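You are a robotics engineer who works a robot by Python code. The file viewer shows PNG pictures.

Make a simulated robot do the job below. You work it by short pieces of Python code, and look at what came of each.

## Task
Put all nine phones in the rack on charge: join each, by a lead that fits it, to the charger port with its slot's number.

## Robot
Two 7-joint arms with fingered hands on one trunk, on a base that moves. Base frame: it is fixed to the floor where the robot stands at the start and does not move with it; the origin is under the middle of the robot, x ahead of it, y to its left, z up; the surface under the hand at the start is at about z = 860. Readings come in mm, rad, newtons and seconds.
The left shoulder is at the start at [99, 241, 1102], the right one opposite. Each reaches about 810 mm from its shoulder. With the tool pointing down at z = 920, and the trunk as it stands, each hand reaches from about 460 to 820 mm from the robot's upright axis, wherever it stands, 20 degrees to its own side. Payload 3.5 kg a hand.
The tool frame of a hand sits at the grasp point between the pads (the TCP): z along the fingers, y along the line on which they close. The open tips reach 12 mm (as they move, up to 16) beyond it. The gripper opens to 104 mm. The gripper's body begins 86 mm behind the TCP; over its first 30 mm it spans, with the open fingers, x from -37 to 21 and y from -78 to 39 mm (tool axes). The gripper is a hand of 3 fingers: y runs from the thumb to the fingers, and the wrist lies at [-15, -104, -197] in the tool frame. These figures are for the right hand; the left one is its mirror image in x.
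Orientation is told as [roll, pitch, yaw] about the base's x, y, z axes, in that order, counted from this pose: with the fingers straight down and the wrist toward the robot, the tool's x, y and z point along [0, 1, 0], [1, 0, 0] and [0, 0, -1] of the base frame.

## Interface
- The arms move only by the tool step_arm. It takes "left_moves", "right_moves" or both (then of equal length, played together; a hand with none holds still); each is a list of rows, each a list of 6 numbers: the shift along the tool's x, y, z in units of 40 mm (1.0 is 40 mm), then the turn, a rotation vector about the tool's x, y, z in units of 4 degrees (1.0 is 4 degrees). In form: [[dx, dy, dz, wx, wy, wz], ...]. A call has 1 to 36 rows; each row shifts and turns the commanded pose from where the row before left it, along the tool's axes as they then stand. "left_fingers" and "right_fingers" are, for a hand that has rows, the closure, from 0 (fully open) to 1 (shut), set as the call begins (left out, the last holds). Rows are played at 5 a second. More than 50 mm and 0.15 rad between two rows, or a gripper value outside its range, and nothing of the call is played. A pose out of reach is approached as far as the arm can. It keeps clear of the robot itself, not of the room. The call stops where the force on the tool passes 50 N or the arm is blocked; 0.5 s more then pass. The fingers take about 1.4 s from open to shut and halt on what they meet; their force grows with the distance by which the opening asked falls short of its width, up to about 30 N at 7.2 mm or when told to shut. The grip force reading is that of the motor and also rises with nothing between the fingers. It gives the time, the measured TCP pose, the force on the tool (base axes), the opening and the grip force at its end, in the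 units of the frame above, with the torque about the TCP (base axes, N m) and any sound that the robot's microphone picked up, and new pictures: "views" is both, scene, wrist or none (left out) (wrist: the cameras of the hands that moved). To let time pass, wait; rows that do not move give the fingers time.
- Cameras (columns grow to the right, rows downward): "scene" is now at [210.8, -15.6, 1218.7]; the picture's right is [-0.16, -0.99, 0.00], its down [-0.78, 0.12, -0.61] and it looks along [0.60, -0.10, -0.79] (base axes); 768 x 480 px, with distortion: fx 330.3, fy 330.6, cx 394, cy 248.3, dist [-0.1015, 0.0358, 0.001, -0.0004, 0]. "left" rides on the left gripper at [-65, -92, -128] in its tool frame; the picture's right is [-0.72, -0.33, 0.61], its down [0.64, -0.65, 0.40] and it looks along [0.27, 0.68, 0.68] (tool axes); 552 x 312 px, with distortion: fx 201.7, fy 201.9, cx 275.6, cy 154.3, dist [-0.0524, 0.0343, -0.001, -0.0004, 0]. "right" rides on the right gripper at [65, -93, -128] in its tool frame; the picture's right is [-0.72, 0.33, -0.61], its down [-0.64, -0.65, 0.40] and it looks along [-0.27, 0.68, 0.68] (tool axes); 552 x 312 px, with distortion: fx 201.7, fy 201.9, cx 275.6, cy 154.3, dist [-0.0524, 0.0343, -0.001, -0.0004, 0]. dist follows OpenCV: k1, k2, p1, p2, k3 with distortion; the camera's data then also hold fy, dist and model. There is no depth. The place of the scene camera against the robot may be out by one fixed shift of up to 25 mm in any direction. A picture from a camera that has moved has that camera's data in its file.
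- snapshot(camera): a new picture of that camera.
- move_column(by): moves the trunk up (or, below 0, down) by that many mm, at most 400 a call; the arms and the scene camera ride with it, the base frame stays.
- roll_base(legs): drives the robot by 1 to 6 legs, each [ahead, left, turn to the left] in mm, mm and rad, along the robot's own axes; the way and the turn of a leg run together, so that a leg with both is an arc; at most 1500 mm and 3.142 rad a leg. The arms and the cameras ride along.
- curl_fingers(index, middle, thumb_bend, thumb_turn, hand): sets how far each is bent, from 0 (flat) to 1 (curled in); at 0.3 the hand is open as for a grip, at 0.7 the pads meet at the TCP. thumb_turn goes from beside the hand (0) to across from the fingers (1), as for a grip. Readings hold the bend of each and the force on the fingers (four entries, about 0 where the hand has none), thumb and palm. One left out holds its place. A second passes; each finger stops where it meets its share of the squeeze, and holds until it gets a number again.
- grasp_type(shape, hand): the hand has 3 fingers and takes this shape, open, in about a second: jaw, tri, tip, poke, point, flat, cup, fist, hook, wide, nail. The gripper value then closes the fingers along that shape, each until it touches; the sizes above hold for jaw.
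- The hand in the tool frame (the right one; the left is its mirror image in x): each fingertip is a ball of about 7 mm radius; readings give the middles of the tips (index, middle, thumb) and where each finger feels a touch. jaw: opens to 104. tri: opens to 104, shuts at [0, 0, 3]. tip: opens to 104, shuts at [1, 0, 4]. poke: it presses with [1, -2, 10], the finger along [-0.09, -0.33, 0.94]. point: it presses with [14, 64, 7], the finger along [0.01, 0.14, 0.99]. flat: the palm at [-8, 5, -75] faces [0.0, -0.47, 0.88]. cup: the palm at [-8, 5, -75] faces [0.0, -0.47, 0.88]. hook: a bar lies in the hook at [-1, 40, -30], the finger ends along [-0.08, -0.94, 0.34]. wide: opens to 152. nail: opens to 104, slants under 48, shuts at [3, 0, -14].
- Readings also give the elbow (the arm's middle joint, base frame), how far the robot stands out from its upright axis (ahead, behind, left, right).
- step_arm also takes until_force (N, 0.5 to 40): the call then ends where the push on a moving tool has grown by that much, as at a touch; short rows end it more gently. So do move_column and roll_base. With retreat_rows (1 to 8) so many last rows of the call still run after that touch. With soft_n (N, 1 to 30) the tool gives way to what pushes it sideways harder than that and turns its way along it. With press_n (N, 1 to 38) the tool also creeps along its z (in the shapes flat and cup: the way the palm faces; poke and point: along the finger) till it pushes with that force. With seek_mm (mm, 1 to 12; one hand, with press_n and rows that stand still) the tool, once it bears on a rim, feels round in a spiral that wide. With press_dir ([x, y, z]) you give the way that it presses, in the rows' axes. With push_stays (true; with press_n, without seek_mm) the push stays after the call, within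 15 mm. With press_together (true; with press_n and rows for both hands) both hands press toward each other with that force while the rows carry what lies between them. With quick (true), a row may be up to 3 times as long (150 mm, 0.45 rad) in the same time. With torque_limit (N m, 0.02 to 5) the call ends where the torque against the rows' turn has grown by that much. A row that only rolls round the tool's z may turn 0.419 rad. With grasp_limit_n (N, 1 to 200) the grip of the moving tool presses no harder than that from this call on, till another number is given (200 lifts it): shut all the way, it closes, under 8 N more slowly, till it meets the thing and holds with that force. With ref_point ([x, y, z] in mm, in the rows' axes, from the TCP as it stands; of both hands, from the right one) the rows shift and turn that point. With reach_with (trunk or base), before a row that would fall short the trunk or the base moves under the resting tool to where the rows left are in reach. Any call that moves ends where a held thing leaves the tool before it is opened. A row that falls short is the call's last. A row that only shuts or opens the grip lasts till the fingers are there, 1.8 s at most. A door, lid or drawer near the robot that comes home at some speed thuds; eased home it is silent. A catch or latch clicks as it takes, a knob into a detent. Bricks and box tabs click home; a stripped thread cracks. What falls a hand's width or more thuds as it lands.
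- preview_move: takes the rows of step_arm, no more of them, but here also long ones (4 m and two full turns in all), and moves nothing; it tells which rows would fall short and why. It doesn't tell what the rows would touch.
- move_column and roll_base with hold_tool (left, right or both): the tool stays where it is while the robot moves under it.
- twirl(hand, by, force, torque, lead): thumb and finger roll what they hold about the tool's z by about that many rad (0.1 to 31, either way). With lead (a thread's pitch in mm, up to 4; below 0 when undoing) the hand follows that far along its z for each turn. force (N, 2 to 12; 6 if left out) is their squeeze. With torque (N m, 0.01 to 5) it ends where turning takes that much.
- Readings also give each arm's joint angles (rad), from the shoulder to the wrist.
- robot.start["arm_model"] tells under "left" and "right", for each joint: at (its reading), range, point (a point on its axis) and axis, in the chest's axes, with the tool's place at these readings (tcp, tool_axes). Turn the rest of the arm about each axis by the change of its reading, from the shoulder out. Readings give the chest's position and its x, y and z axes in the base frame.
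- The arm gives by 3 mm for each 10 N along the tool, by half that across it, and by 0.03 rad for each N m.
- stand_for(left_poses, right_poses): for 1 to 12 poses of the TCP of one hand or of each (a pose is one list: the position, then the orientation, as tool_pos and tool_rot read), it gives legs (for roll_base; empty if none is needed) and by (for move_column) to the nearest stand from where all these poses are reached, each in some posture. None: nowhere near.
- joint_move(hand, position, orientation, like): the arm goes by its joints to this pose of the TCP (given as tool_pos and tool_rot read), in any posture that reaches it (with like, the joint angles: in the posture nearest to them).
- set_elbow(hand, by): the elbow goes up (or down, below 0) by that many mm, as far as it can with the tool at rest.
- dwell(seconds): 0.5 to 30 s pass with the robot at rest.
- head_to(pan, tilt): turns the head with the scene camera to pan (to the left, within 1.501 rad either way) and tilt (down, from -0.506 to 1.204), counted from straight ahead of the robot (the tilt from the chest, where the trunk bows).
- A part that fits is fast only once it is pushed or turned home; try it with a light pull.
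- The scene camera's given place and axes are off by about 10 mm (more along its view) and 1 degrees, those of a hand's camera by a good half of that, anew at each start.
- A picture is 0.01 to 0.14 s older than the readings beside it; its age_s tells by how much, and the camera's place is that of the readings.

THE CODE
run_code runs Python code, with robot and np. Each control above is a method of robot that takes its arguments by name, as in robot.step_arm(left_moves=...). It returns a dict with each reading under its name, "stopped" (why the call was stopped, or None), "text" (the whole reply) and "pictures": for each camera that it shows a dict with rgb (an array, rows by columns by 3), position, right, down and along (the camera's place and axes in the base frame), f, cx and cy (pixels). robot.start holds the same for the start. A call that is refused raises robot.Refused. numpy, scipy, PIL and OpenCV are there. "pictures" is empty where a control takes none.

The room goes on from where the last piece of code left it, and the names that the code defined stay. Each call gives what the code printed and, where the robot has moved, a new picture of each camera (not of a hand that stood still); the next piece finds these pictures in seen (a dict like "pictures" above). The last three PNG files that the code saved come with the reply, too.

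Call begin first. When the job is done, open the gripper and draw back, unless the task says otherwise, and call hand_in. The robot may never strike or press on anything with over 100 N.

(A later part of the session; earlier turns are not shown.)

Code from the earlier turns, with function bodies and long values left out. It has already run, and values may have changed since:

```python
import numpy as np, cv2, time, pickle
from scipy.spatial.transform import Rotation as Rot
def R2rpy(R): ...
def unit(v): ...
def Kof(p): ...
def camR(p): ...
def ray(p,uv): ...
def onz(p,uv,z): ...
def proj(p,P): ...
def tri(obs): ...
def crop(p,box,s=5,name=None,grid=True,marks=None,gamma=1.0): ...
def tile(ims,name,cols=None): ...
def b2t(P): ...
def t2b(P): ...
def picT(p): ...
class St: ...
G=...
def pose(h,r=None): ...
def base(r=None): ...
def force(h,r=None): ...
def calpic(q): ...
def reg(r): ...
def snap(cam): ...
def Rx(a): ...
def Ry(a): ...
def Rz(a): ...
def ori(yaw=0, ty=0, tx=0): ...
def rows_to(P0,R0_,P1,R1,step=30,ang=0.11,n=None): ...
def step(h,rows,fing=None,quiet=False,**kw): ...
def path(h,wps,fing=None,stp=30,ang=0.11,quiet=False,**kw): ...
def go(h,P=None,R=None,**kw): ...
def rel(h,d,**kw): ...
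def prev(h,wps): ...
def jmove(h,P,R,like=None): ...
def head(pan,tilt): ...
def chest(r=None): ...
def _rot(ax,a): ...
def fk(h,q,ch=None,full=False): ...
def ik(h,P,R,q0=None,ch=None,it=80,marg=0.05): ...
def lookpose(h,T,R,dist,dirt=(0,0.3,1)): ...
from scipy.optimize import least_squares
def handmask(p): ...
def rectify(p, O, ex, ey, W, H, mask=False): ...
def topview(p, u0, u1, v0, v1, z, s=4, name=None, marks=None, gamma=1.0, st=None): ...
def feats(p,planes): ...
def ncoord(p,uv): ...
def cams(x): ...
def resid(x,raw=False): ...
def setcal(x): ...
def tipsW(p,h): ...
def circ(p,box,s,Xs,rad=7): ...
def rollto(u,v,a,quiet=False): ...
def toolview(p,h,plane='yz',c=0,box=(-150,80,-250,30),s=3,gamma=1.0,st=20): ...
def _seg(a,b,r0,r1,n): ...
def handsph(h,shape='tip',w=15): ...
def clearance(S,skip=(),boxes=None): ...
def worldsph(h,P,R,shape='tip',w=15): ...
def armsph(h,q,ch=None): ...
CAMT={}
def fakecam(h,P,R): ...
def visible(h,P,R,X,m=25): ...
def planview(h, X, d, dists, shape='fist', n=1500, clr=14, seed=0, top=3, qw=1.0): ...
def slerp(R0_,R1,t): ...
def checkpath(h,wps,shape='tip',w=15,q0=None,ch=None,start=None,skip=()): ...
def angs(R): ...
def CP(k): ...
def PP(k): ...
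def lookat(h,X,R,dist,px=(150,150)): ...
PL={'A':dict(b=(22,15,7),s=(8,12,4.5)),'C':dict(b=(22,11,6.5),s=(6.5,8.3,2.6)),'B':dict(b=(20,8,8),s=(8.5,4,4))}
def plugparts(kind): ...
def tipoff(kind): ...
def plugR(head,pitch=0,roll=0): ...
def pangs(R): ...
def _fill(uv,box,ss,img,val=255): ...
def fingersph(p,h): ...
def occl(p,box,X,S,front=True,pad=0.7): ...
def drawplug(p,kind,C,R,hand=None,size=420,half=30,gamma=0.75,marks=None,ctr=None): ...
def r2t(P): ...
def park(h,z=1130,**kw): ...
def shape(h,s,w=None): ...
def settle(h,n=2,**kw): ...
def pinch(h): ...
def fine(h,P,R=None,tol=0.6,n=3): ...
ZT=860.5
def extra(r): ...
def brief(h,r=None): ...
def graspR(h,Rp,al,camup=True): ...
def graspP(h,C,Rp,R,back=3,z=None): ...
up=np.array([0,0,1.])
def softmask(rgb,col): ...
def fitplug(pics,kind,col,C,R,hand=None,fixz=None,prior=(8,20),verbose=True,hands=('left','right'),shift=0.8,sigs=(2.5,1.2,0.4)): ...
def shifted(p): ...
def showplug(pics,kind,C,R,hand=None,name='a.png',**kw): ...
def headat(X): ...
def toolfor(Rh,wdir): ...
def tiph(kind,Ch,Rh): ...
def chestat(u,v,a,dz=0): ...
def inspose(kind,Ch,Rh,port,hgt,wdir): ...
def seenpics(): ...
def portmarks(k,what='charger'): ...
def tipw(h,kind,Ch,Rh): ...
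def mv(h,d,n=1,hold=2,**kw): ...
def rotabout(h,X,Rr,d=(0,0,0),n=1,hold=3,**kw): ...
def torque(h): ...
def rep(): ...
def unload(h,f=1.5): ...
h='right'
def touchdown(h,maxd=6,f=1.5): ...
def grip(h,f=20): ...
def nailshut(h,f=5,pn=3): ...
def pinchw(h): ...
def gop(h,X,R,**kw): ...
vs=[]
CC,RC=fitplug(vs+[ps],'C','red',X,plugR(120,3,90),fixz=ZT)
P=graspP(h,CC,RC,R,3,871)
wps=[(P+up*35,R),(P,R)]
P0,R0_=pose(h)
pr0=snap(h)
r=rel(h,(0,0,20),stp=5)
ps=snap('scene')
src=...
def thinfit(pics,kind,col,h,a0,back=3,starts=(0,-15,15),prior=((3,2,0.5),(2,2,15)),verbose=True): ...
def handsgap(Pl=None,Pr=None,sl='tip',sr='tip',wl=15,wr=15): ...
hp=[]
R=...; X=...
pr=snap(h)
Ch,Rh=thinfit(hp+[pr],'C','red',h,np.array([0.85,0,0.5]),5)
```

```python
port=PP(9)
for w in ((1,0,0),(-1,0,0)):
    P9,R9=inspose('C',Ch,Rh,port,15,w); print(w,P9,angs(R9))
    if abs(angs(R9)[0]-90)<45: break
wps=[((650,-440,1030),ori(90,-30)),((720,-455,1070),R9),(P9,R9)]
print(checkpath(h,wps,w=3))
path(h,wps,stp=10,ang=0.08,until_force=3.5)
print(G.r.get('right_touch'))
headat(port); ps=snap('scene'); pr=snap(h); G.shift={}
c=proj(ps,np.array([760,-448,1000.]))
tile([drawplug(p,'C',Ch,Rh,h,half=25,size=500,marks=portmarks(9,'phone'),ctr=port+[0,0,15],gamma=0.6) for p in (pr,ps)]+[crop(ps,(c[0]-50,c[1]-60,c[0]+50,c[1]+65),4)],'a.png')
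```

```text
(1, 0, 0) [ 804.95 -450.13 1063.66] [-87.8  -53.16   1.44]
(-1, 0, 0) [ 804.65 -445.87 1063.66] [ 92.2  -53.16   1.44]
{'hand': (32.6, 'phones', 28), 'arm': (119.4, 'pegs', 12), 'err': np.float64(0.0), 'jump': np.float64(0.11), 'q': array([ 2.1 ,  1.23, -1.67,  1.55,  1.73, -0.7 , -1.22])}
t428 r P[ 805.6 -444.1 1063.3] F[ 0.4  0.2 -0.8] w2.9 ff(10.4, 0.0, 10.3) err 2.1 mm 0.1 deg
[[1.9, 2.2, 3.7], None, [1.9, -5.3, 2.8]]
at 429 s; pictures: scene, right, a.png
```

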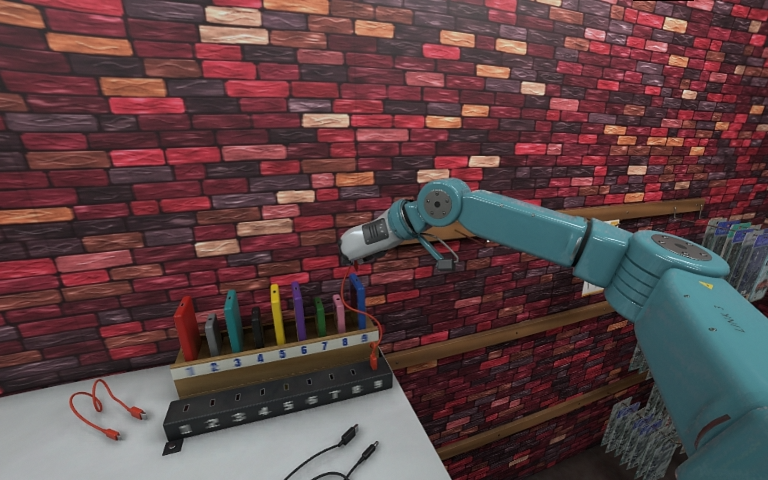

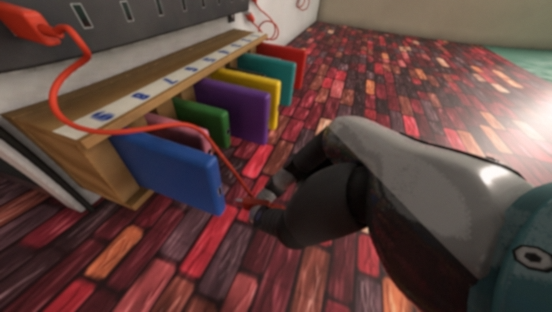

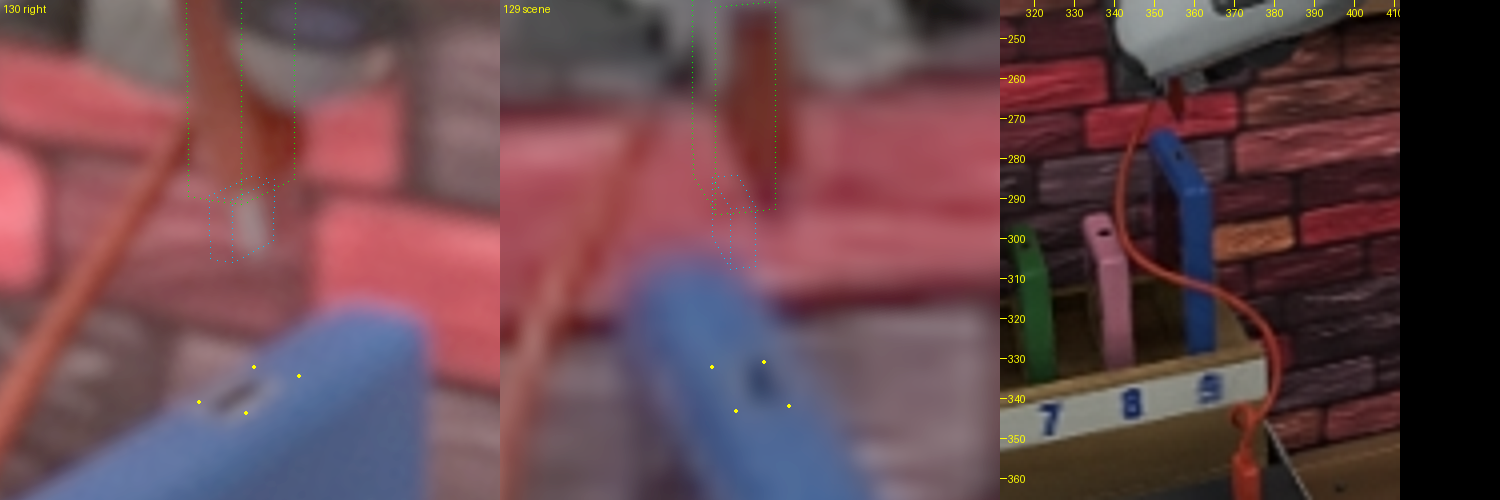

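```python
rel(h,(-10,0,12),quiet=True)
r=reg(robot.roll_base(legs=[[0.,0.,-0.4]],hold_tool='right')); print(brief(h),base())
b=base(); r=reg(robot.roll_base(legs=[[float(38-b[0]),float(-400-b[1]),float(-b[2])]],hold_tool='right')); print(brief(h),base())
shape('left','fist')
def planview2(h,X,d,dists,shape='fist',n=2500,clr=20,seed=0,top=3,qw=1.0,m=50,jit=0.0,gap=35):
    rng=np.random.default_rng(seed); X=np.array(X,float); c=CAMT[h][0]; q0=np.array(G.r[h+'_joint angles']); out=[]; ch=chest(); o='left' if h=='right' else 'right'
    O=np.r_[worldsph(o,*pose(o)),armsph(o,G.r[o+'_joint angles'])]
    for k in range(n):
        R=ori(rng.uniform(-150,150),rng.uniform(-80,80),rng.uniform(-70,80)); dd=unit(unit(d)+jit*rng.normal(size=3))
        if not visible(h,X+dd*100-R@c,R,X,m): continue
        for ds in dists:
            P=X+dd*ds-R@c; S=worldsph(h,P,R,shape)
            if clearance(S)[0]>clr and (np.linalg.norm(S[:,None,:3]-O[None,:,:3],axis=2)-S[:,None,3]-O[None,:,3]).min()>gap:
                cs=abs((R@CAMT[h][1])[:,2]@dd); out.append((ds*cs**1.3,ds,P,R)); break
    out.sort(key=lambda t:t[0]); res=[]
    for s,ds,P,R in out[:200]:
        q,e=ik(h,P,R,q0,ch,it=40,marg=0.1)
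        if e<2 and q[3]>0.3 and clearance(armsph(h,q,ch))[0]>20: res.append((s+qw*15*np.abs(q-q0).max(),ds,P,R,q))
        if len(res)>15: break
    res.sort(key=lambda t:t[0])
    for s,ds,P,R,q in res[:top]: print(round(s),ds,P,angs(R),q)
    return res[:top]
res=planview2('left',port+[0,0,12],(-0.25,1,0.4),range(110,260,15))
```

```text
t434 r P[ 794.1 -451.4 1075. ] F[-0.3  0.4 -0.1] w2.9 ff(10.4, 0.1, 10.3) [  31.73 -321.08   -0.01]
t437 r P[ 794.4 -450.5 1076. ] F[0.6 1.  0.4] w2.9 ff(10.4, 0.0, 10.4) [  35.39 -398.23    0.  ]
106 125 [ 709.   -456.01  969.41] [92.23  4.4  79.62] [ 1.68  0.   -1.11  0.5   1.8  -1.39  2.06]
160 230 [ 695.09 -337.92  982.11] [ 75.18 -14.2   75.42] [ 1.64  0.36 -1.11  0.84  1.82 -1.44  1.67]
162 185 [ 719.53 -411.42  990.06] [107.48   8.37  76.44] [ 1.66  0.22 -1.13  0.88  1.72 -1.33  2.52]
at 438 s; pictures: scene, right, left
```

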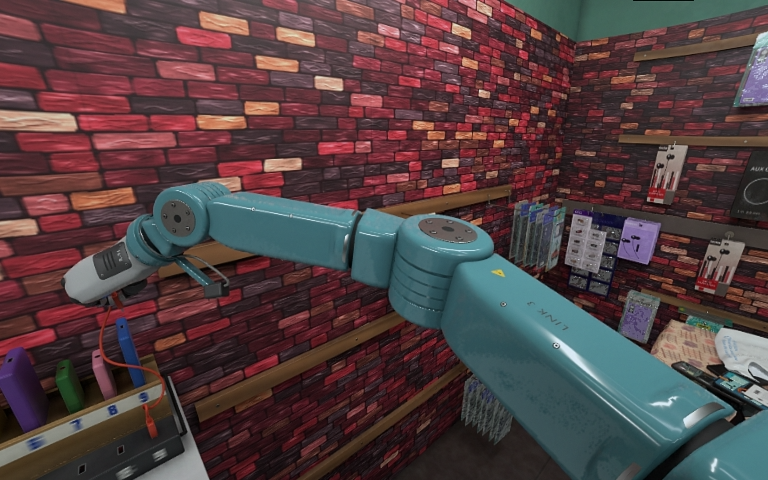

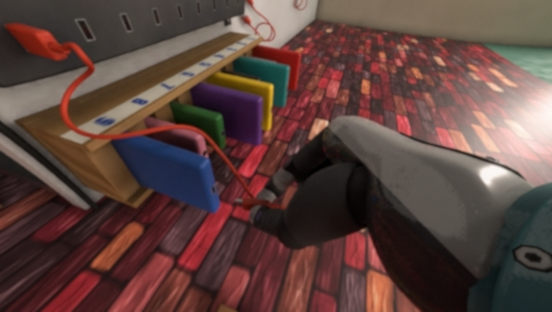

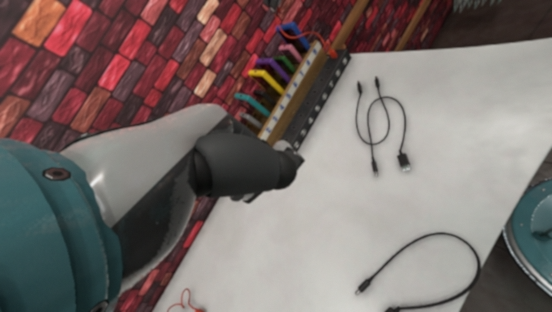

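```python
s,ds,P,R,q=res[0]; P=P+[0,60,8]
wps=[((560,-200,1060),ori(40,0,40)),(P+[-50,80,20],R),(P,R)]
c=checkpath('left',wps,'fist'); print(c)
assert c['err']<3 and c['hand'][0]>12
path('left',wps); 
P9,R9=inspose('C',Ch,Rh,port,9,(-1,0,0)); go(h,P9,R9,stp=6,until_force=3); settle(h)
headat(port); ps=snap('scene'); pr=snap(h); pl=snap('left'); print(pl['position'])
showplug([pl,pr,ps],'C',Ch,Rh,h,half=22,size=560,marks=portmarks(9,'phone'),ctr=port+[0,0,16],gamma=0.6)
```

```text
{'hand': (25.7, 'rack', 37), 'arm': (70.2, 'phones', 13), 'err': np.float64(0.3), 'jump': np.float64(0.17), 'q': array([ 1.68,  0.19, -1.19,  0.67,  1.91, -1.41,  2.07])}
t444 l P[ 709.5 -394.5  980.4] F[ 0.2 -0.   0. ] w96.1 ff(0.0, 0.0, 0.0) err 3.4 mm 0.3 deg
t446 r P[ 805.4 -445.7 1057. ] F[ 0.2 -0.1  0.7] w2.9 ff(10.3, 0.1, 10.4) err 1.0 mm 0.3 deg
[ 777.15 -276.81 1092.52]
at 447 s; pictures: scene, right, left, a.png
```

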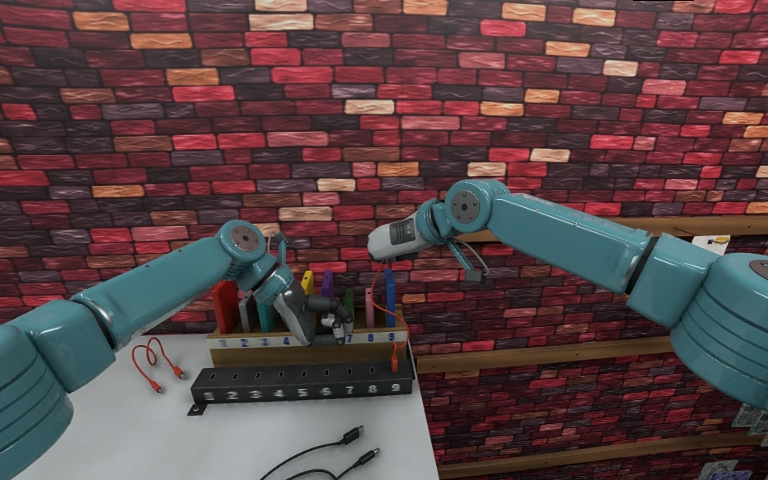

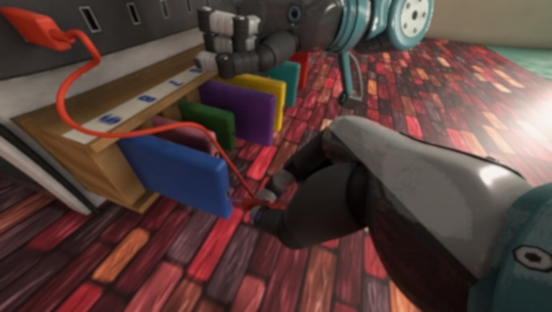

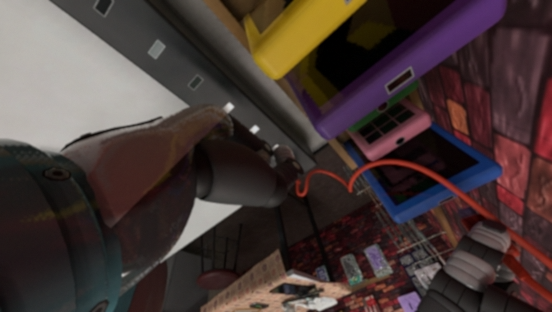

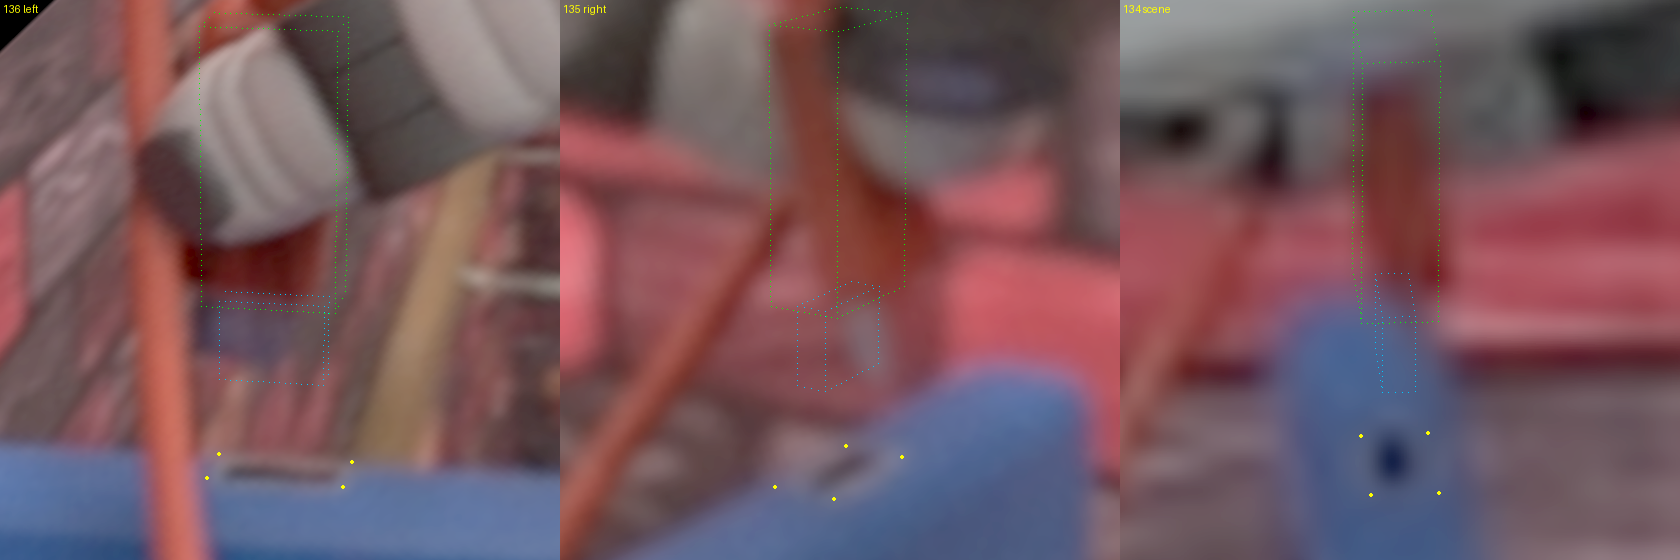

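```python
lib10=r'''
def kpfit(obs,C,R,h,prior=((3,3,2),(4,15,15))):
    ids_=sorted({p['id'] for p,_,_ in obs}); O=[(p,G.inv[p['id']](xy),np.array(m,float)) for p,xy,m in obs]
    def par(x): return C+R@x[:3],R@Rot.from_rotvec(np.radians(x[3:6])).as_matrix()
    def res(x):
        C2,R2=par(x); out=[]
        for p,uv,m in O:
            X=C2+R2@m
            if h: P,Rt=p['tools'][h]; X=P+Rt@X
            k=ids_.index(p['id']); X=X+x[6+3*k:9+3*k]; d=ray(p,uv)[0]; v=X-p['position']; out.append((v-d*(v@d))/0.5)
        return np.concatenate(out+[x[:3]/prior[0],x[3:6]/prior[1],x[6:]/0.7])
    s=least_squares(res,np.zeros(6+3*len(ids_))); C2,R2=par(s.x); G.shift={}
    print('kp change',s.x[:6].round(1),'rms %.2f'%np.sqrt(np.mean((0.5*s.fun[:3*len(O)])**2)),'C',C2.round(1),'a',R2[:,0].round(3).tolist())
    return C2,R2
def look(h,kind,Ch,Rh,port,marks,cams=('left','right','scene'),half=20,size=520,hg=13,gamma=0.6):
    G.shift={}; ps_=[snap(c) for c in cams]; print('ids',[p['id'] for p in ps_],'tip-port',tipw(h,kind,Ch,Rh)-port)
    showplug(ps_,kind,Ch,Rh,h,half=half,size=size,marks=marks,ctr=port+[0,0,hg],gamma=gamma); return ps_
'''
open('lib10.py','w').write(lib10); exec(lib10)
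Ch,Rh=kpfit([(pl,(183,283),(11,-5.25,3)),(pl,(315,293),(11,5.25,3)),(pl,(246,358),(17.5,0,0)),(pl,(195,30),(-10,-5.25,3)),
  (pr,(845-560,300),(11,5.25,0)),(pr,(803-560,25),(-11,5.25,0)),(pr,(935-560,255),(11,-5.25,-3)),(pr,(872-560,372),(17.5,4,0)),
  (ps,(1393-1120,90),(-9,5.25,0)),(ps,(1424-1120,290),(11,5.25,0))],Ch,Rh,h)
P9,R9=inspose('C',Ch,Rh,port,4,(-1,0,0)); print(angs(R9)); go(h,P9,R9,stp=4,ang=0.05,until_force=3); settle(h)
pl,pr,ps=look(h,'C',Ch,Rh,port,portmarks(9,'phone'))
```

```text
kp change [-1.  -1.2 -0.4 -3.5  7.6 -5.7] rms 0.30 C [ 4.2 -2.5  4.8] a [0.731, -0.116, 0.672]
[ 80.09 -46.98  -9.78]
t449 r P[ 803.8 -446.9 1052.3] F[ 0.9 -0.3  0.1] w2.9 ff(10.5, 0.0, 10.5) err 0.8 mm 0.4 deg
ids [137, 138, 139] tip-port [-0.33 -0.65  4.29]
at 449 s; pictures: scene, right, a.png
```

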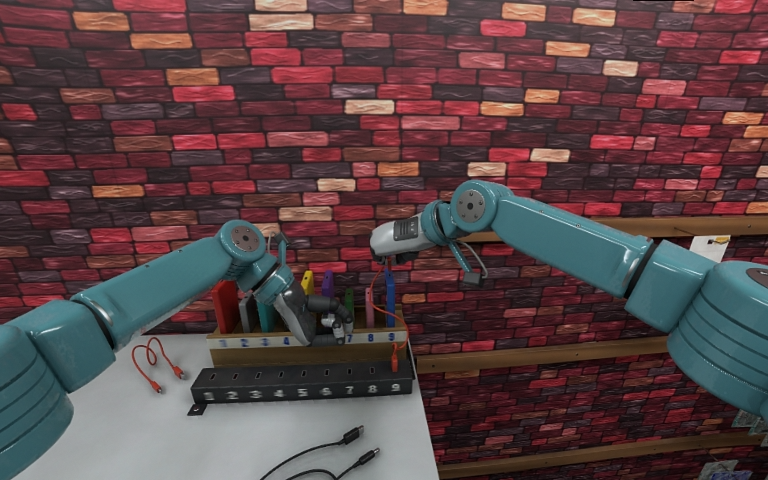

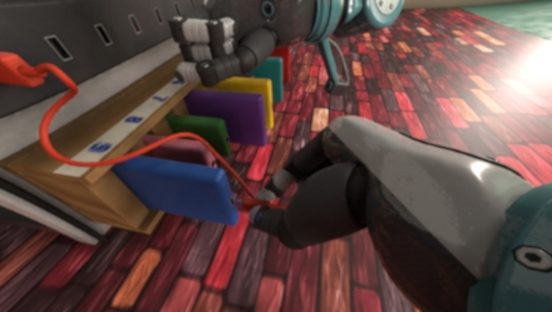

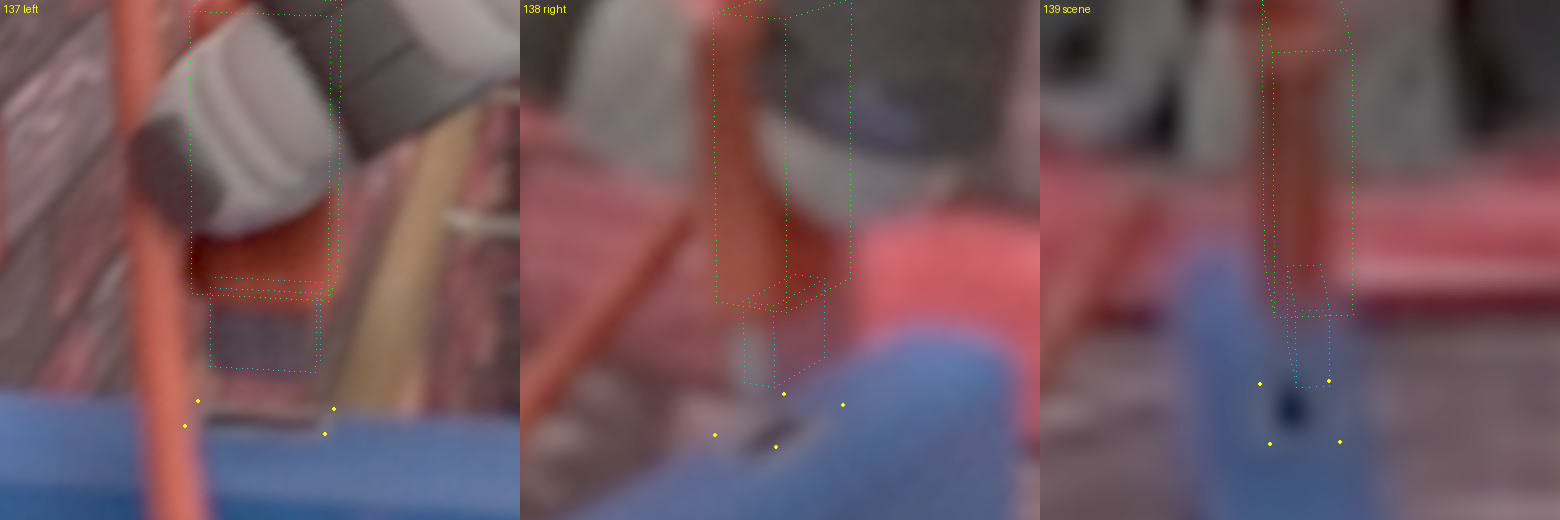

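```python
lib11=r'''
def heard(r=None):
    r=r or G.r; return [l for l in r['text'].split('\n') if l.startswith('heard')]
def insert(h,kind,Ch,Rh,port,levels=(4,7,10,12),wig=5,after=2.5,lat=0.25,maxn=40,verbose=True):
    log=[]; snapd=[False]; dn=[0]
    def rec(tag):
        e=tipw(h,kind,Ch,Rh)-port; F=force(h); hd=heard()
        if any('snap' in x or 'click' in x for x in hd): snapd[0]=True
        log.append(f"{tag}:z{e[2]:.1f} F({F[0]:.1f},{F[1]:.1f},{F[2]:.1f})"+(' '+str(hd) if hd else '')+(' STOP '+G.r['stopped'][:60] if G.r['stopped'] else ''))
        return e,F
    def side():
        F=force(h); return np.clip(np.r_[np.where(np.abs(F[:2])>1.0,F[:2]*lat,0),0],-0.5,0.5)
    def ok(): return not snapd[0] and not G.r['stopped'] and tipw(h,kind,Ch,Rh)[2]-port[2]>-PL[kind]['s'][0]-5
    G.r['stopped']=None
    for L in levels:
        for i in range(14):
            if not ok() or force(h)[2]>=L: break
            mv(h,side()+[0,0,-1.4],hold=3); rec('d')
        if not ok(): break
        if wig and kind!='B':
            for a in (wig,-2*wig,wig):
                F0=force(h)[2]; rotabout(h,port,Rz(a),d=side(),n=int(abs(a)/2.5+.5)); e,F=rec('w%+d'%a)
                if not ok() or F[2]<F0-2.2: break
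    if snapd[0] and after:
        F0=force(h)[2]
        for i in range(4):
            mv(h,side()+[0,0,-1.3],hold=3); e,F=rec('a')
            if F[2]>max(F0,6)+after: break
    if verbose: print(' | '.join(log))
    print('SNAP' if snapd[0] else 'no snap',brief(h)); return snapd[0]
'''
open('lib11.py','w').write(lib11); exec(lib11)
mv(h,(0.2,0.4,-1)); ok=insert(h,'C',Ch,Rh,port,levels=(4,7))
pl,pr,ps=look(h,'C',Ch,Rh,port,portmarks(9,'phone'))
```

```text
d:z2.0 F(-0.3,0.0,0.0) | d:z0.2 F(0.8,-0.8,0.8) | d:z-0.6 F(0.0,-0.1,1.4) | d:z-1.2 F(0.4,2.4,3.1) | d:z-3.5 F(-0.9,0.6,0.5) | d:z-4.1 F(-1.2,2.3,2.0) | d:z-4.8 F(-0.8,3.2,2.7) | d:z-6.9 F(-1.7,2.5,3.6) | d:z-7.1 F(-2.1,3.0,4.5) | w+5:z-5.4 F(-2.0,2.2,4.2) | w-10:z-6.2 F(0.2,1.4,3.7) | w+5:z-6.4 F(-1.1,0.9,4.3) | d:z-5.9 F(0.0,1.8,5.4) | d:z-6.9 F(-0.8,1.7,8.0) | w+5:z-5.0 F(-1.1,1.6,8.0) | w-10:z-8.9 F(-0.1,1.4,7.4) | w+5:z-9.5 F(-2.1,0.7,8.5)
no snap t469 r P[ 799.5 -441.1 1038.5] F[-2.1  0.7  8.5] w0.2 ff(28.8, 0.0, 32.4)
ids [140, 141, 142] tip-port [-4.63  5.23 -9.53]
at 469 s; pictures: scene, right, a.png
```

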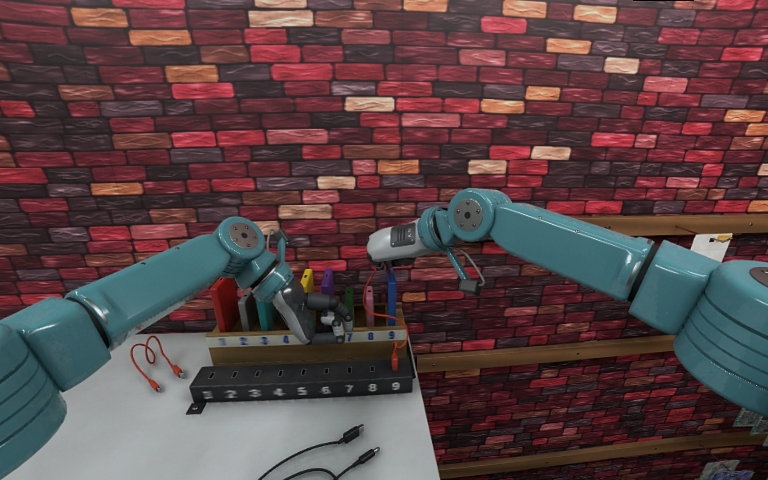

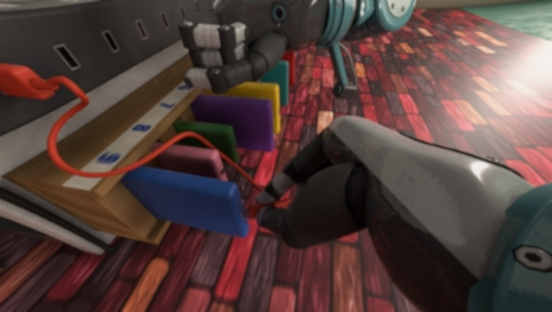

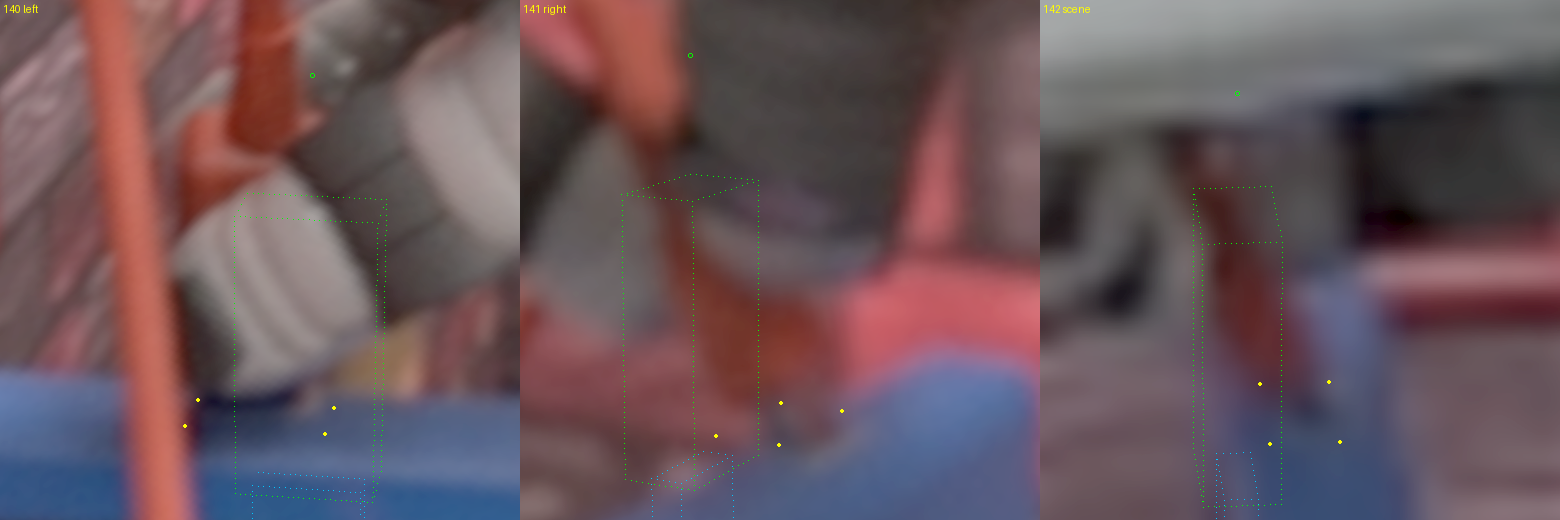

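```python
print(G.r.get('right_touch'),G.r['right_fingertips'])
mv(h,(1.5,-2,5),n=2); print(brief(h))
mv(h,(2.5,-3.2,0),n=2); print(brief(h),G.r.get('right_touch'))
pl,pr,ps=look(h,'C',Ch,Rh,port,portmarks(9,'phone'))
```

```text
[[0.4, 3.3, 1.8], None, [-3.1, -2.8, 3.2]] [[1.5, 4.4, 4.5], [-9.6, -2.7, -57.6], [-4.7, -6.5, 0.0]]
t470 r P[ 802.4 -443.3 1042.3] F[ 0.2 -0.4  2.3] w0.2 ff(28.8, 0.1, 29.5)
t471 r P[ 804.7 -446.4 1042.4] F[-1.5  1.9  0.8] w0.2 ff(26.2, 0.1, 24.7) [[0.1, 2.3, 3.7], None, [-3.3, -4.0, 3.3]]
ids [143, 144, 145] tip-port [ 0.46 -0.28 -5.62]
at 471 s; pictures: scene, right, a.png
```

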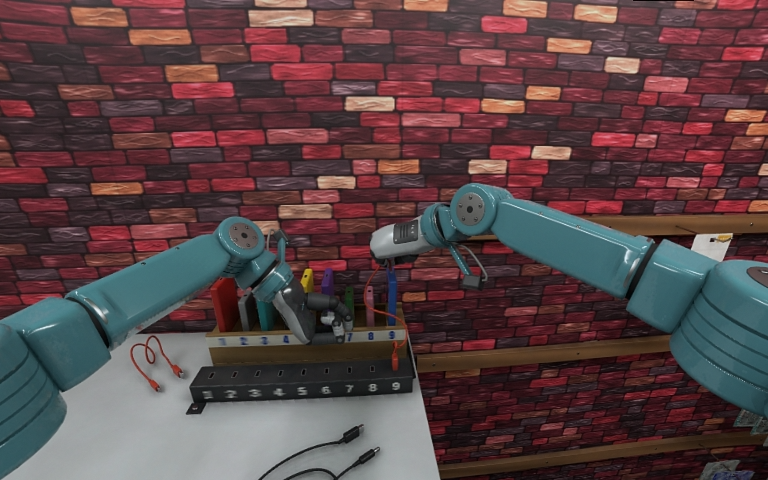

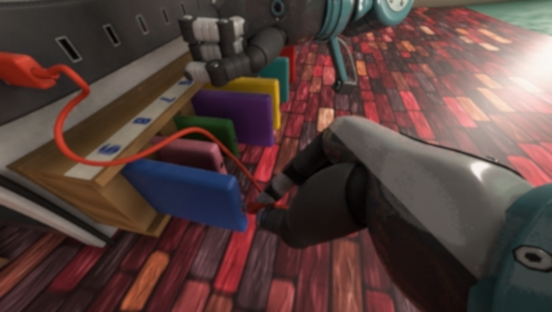

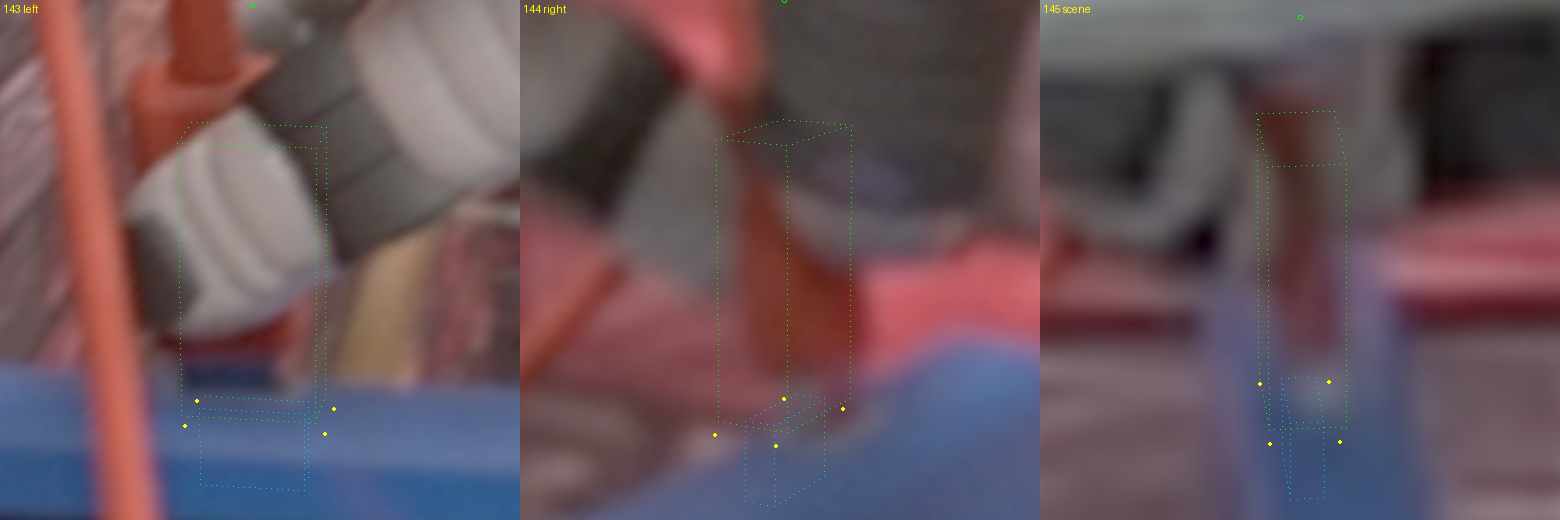

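```python
rotabout(h,port,Rx(6)@Ry(-4),d=(-0.3,0.5,0),n=3); print(brief(h),G.r.get('right_touch'))
for i in range(3):
    mv(h,(0,0,-1.4),hold=3); print(brief(h))
    if heard(): break
pl,pr,ps=look(h,'C',Ch,Rh,port,portmarks(9,'phone'))
```

```text
t472 r P[ 802.5 -447.9 1041.8] F[-1.2  2.3  1. ] w0.2 ff(26.4, 0.0, 23.8) [[0.2, 2.3, 3.8], None, [-3.6, -4.0, 1.9]]
t473 r P[ 802.7 -447.4 1041.3] F[-1.8  2.6  2.2] w0.2 ff(26.0, 0.1, 23.8)
t474 r P[ 802.9 -446.6 1041.2] F[-1.9  3.   2.7] w0.2 ff(26.3, 0.0, 24.2)
t475 r P[ 802.4 -446.3 1040.8] F[-2.1  3.   5.1] w0.2 ff(27.0, 0.0, 25.3)
ids [146, 147, 148] tip-port [-0.07  2.51 -7.17]
at 475 s; pictures: scene, right, a.png
```

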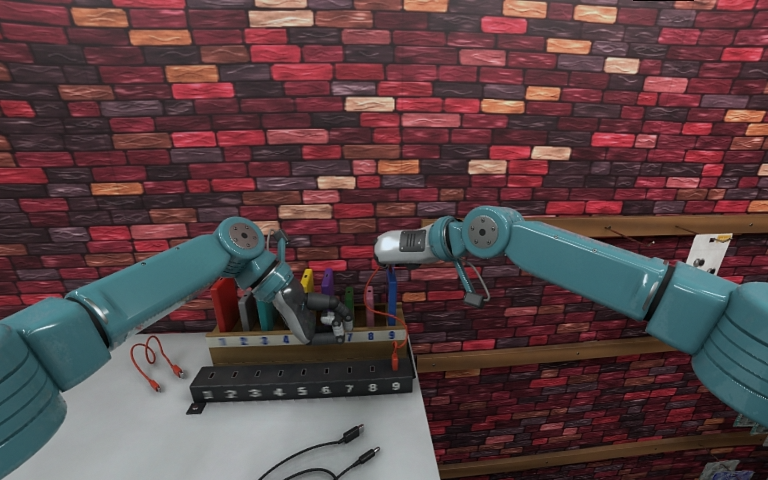

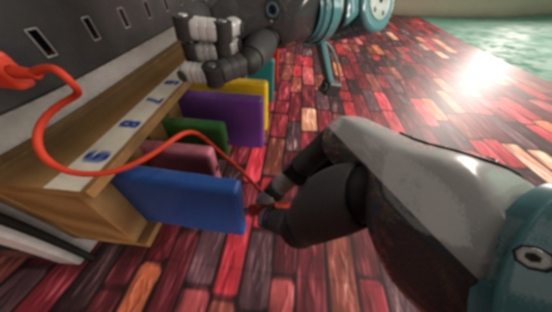

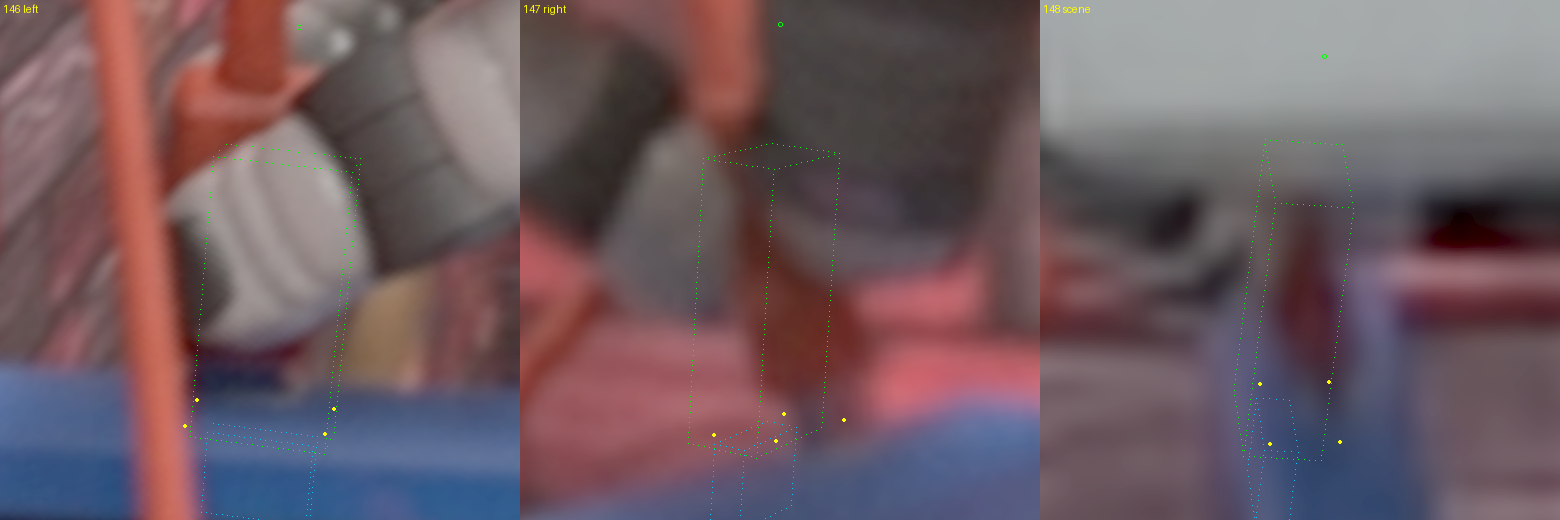

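```python
mv(h,(-0.5,1.5,4),n=2); print(brief(h)); mv(h,(0,0,9),n=3); print(brief(h),G.r['right_fingertips'])
for f in (15,8,5):
    step(h,[[0]*6]*4,fing=1.0,grasp_limit_n=f); print(G.r['right_fingertips'],G.r.get('right_touch'),G.r['right_bend'])
pl,pr,ps=look(h,'C',Ch,Rh,port,portmarks(9,'phone'),half=24,hg=16)
```

```text
t476 r P[ 803.1 -446.1 1041.7] F[-1.6  1.7  1.7] w0.2 ff(27.4, 0.0, 26.1)
t478 r P[ 802.5 -447.9 1049. ] F[ 0.2  0.9 -0.2] w0.2 ff(17.0, 0.1, 16.8) [[1.5, 2.3, 3.3], [-9.4, -1.8, -58.5], [-8.1, -9.5, 2.8]]
t479 r P[ 802.3 -447.6 1048.8] F[-1.1  0.3 -0.5] w0.2 ff(12.5, 0.0, 12.5)
[[2.5, 0.7, 2.8], [-9.4, -1.8, -58.5], [-7.6, -8.8, 1.5]] [[0.2, -0.7, 3.1], None, [-4.8, -6.0, 2.8]] [0.7, 1.0, 0.7, 1.0]
t480 r P[ 802.4 -447.7 1048.7] F[-0.5 -0.1 -0.4] w0.2 ff(6.5, 0.0, 6.5)
[[1.1, 5.0, 3.4], [-9.3, -3.5, -55.5], [-1.9, -10.4, 3.9]] [[1.3, 0.9, 3.1], None, [-2.3, -6.4, 3.8]] [0.69, 0.99, 0.7, 1.0]
t481 r P[ 802.4 -447.7 1048.7] F[ 0.  -0.5  0.2] w0.2 ff(6.1, 0.0, 6.0)
[[1.1, 5.0, 3.4], [-9.4, -3.2, -53.6], [-3.3, -10.9, 4.0]] [[1.2, 0.7, 3.9], None, [-2.1, -5.8, 4.3]] [0.67, 0.97, 0.7, 1.0]
ids [149, 150, 151] tip-port [-0.13  1.    0.72]
at 481 s; pictures: scene, right, a.png
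```

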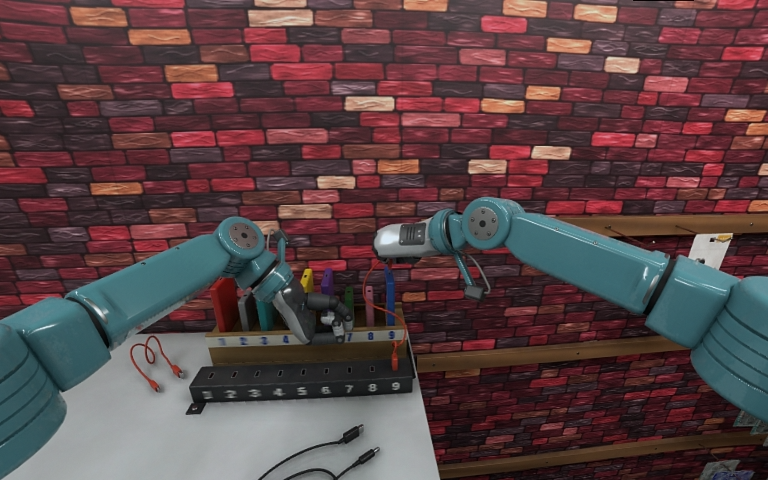

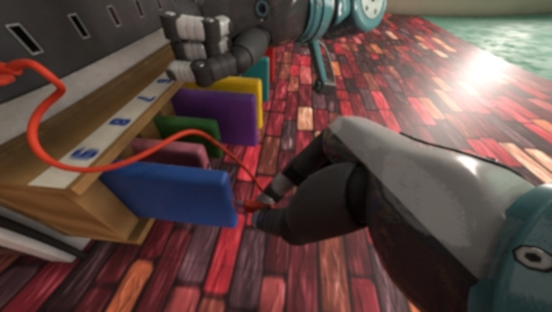

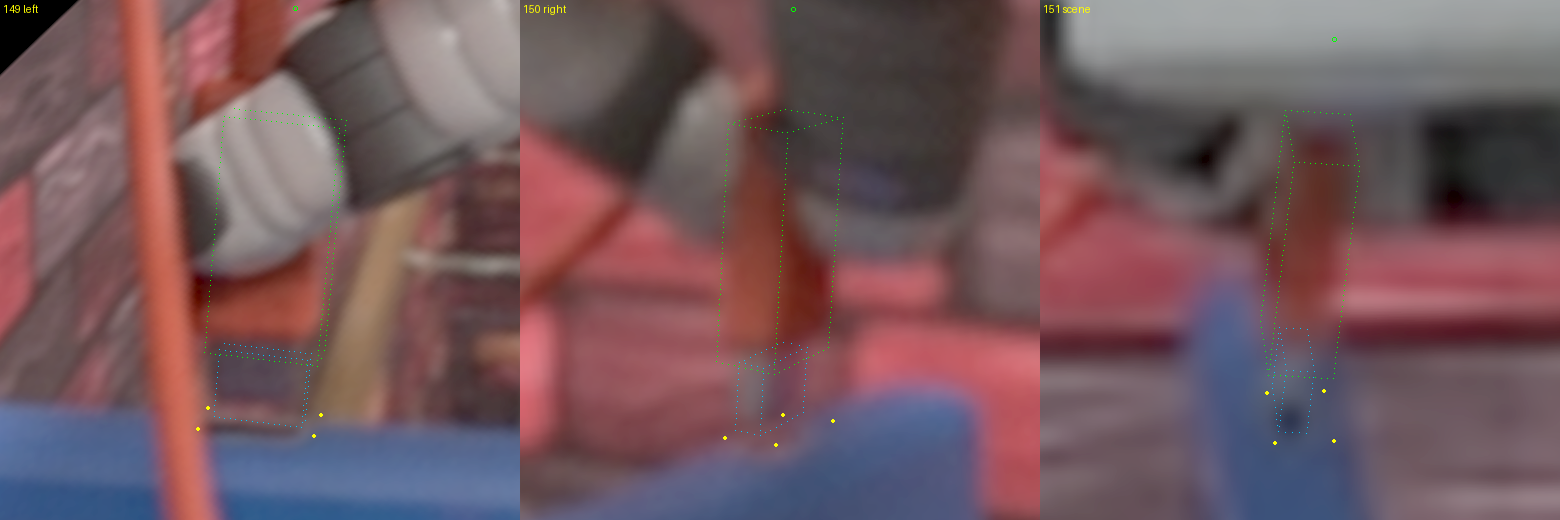

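```python
step(h,[[0]*6]*3,fing=1.0,grasp_limit_n=12); print(G.r['right_fingertips'])
mv(h,(0.5,0.3,-1))
for i in range(8):
    mv(h,(0,0,-1.4),hold=3); print(brief(h),G.r['right_fingertips'][0::2])
    if heard() or force(h)[2]>5: break
pl,pr,ps=look(h,'C',Ch,Rh,port,portmarks(9,'phone'))
```

```text
t482 r P[ 802.4 -447.7 1048.7] F[ 0.2  0.1 -0.3] w0.2 ff(8.7, 0.1, 8.4)
[[2.8, 3.5, 3.7], [-9.1, -3.4, -57.0], [-3.3, -10.9, 4.0]]
t483 r P[ 803.4 -446.7 1047.1] F[-0.5  0.5  0.3] w0.2 ff(8.7, 0.1, 8.4) [[2.8, 3.5, 3.7], [-3.3, -10.9, 4.0]]
t485 r P[ 804.6 -445.4 1045.6] F[-0.3  0.6  1.1] w0.2 ff(13.0, 0.0, 13.0) [[2.8, 1.4, 4.3], [-4.6, -11.1, 4.0]]
t486 r P[ 803.7 -446.7 1044.6] F[-1.   0.3 -0.2] w0.2 ff(11.2, 0.0, 11.2) [[2.2, 1.6, 3.3], [-5.2, -11.1, 3.4]]
t488 r P[ 803.1 -446.1 1042. ] F[-0.9 -0.2  0.3] w0.2 ff(9.7, 0.0, 11.0) [[2.2, 2.9, 4.4], [-5.7, -10.0, 4.4]]
t489 r P[ 803.3 -446.  1041.4] F[-0.3 -1.4  0.2] w0.2 ff(9.7, 0.0, 11.0) [[2.2, 2.9, 4.4], [-5.7, -10.0, 4.4]]
t490 r P[ 803.6 -446.6 1040.4] F[-0.7 -1.2  0.8] w0.2 ff(9.2, 0.1, 10.8) [[1.3, 4.0, 3.8], [-5.7, -10.0, 4.4]]
t491 r P[ 803.2 -446.4 1037.6] F[ 0.5 -0.4  1. ] w0.2 ff(11.6, 0.1, 11.5) [[1.3, 4.0, 3.8], [-8.1, -8.0, 2.4]]
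t492 r P[ 803.1 -446.5 1037.1] F[0.1 0.1 1.1] w0.2 ff(11.2, 0.0, 11.8) [[2.3, 1.8, 3.7], [-9.6, -8.9, 3.6]]
ids [152, 153, 154] tip-port [  0.57   2.23 -10.88]
at 492 s; pictures: scene, right, a.png
```

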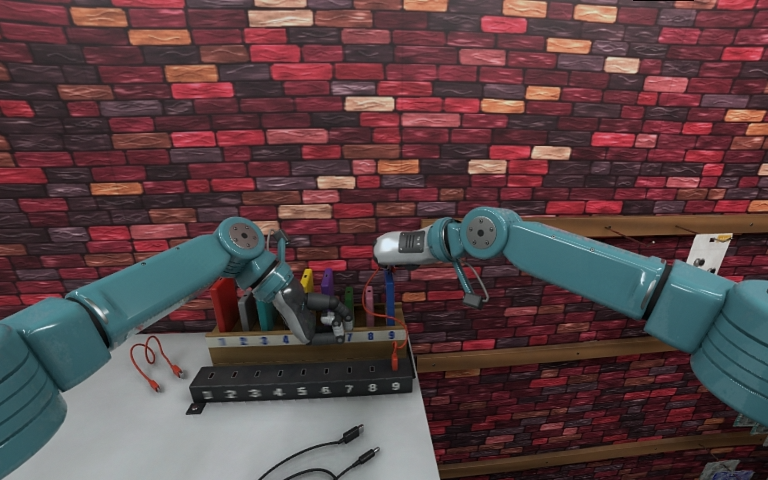

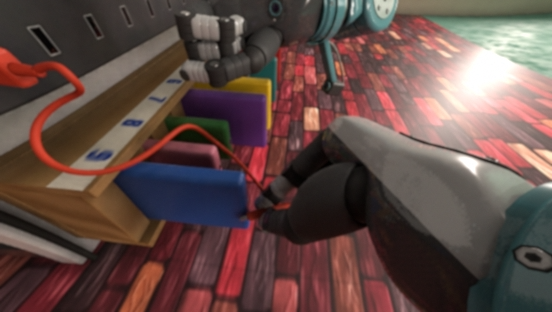

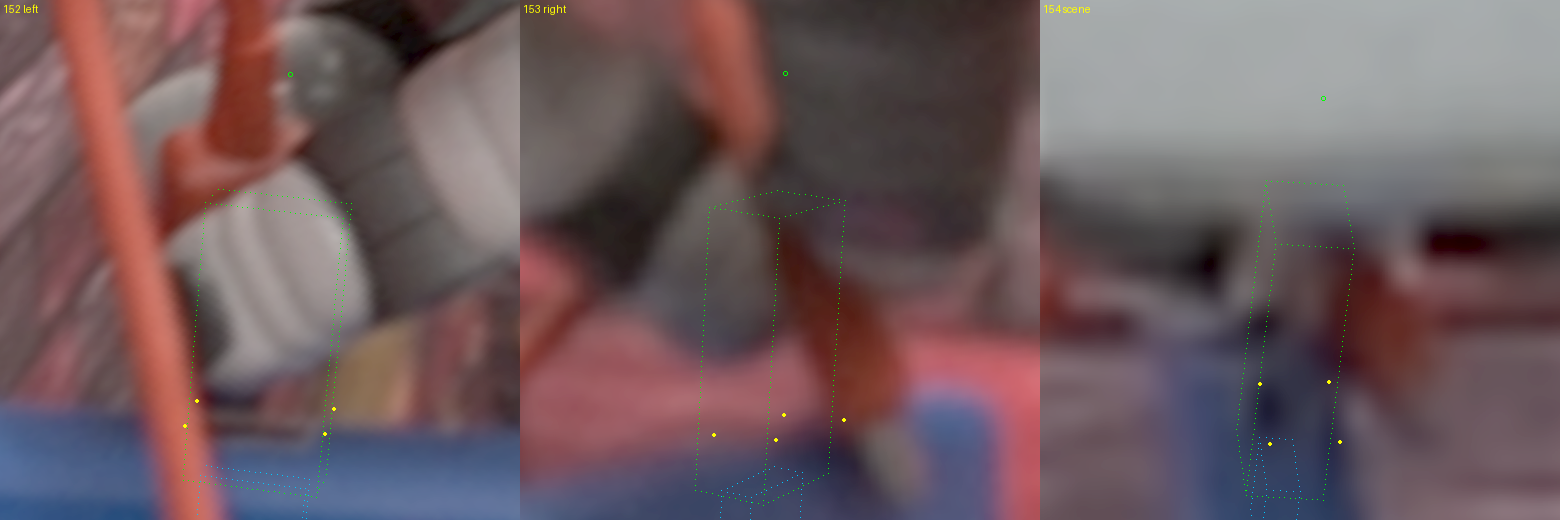

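```python
mv(h,(0,0,22),n=4); step(h,[[0]*6]*4,fing=1.0,grasp_limit_n=5); print(G.r['right_fingertips'])
P,R=pose('left'); path('left',[(P+[-60,90,20],R),((520,-150,1080),ori(20,0,30))],quiet=True); park('left')
wps=[((720,-455,1070),ori(85,-40)),((650,-420,1020),ori(80,-15)),((600,-330,950),ori(45,25))]
print(checkpath(h,wps,w=3)); path(h,wps,stp=12,ang=0.08)
R=ori(22,42); X=np.array([612,-275,876.]); print(clearance(worldsph(h,X-R@pinch(h),R,'tip',10),skip=('table',)),clearance(worldsph(h,X-[0,0,6]-ori(22,58)@pinch(h),ori(22,58),'tip',12),skip=('table',)))
gop(h,X+[0,0,15],R,stp=12); headat(X); pr=snap(h); ps=snap('scene')
Ch2,Rh2=thinfit([pr,ps],'C','red',h,Rh[:,0],3,prior=((3,2,1),(8,8,15))); showplug([pr,ps],'C',Ch2,Rh2,h,half=25,size=450)
P,R=pose(h); print(pangs(R@Rh2))
```

```text
t495 r P[ 802.7 -446.7 1058.9] F[ 0.  -0.8 -0.4] w0.2 ff(8.6, 0.0, 8.4)
[[2.5, 0.1, 2.5], [-8.8, -3.3, -53.2], [-7.7, -9.0, 3.0]]
{'hand': (33.7, 'phones', 28), 'arm': (115.3, 'pegs', 13), 'err': np.float64(0.1), 'jump': np.float64(0.15), 'q': array([ 1.97,  0.29, -1.76,  1.36,  2.02, -0.75,  0.29])}
t508 r P[ 599.4 -328.5  950.4] F[-0.   0.9 -0.2] w0.2 ff(7.4, 0.1, 7.5) err 1.6 mm 0.3 deg
(9.7, 'charger', 40) (-4.1, 'charger', 0)
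t510 r P[ 616.7 -272.8  895.9] F[0.3 0.3 0.1] w0.2 ff(7.4, 0.1, 7.4) err 1.4 mm 0.2 deg
held C C [-2.  -6.4  5.3] a [0.508, -0.545, 0.667] n [0.657, 0.746, 0.109] beta 48 pinch at [-2.7  0.5  1.1] cost 12.0
[145.59   9.06  68.62]
at 512 s; pictures: scene, right, left, a.png
```

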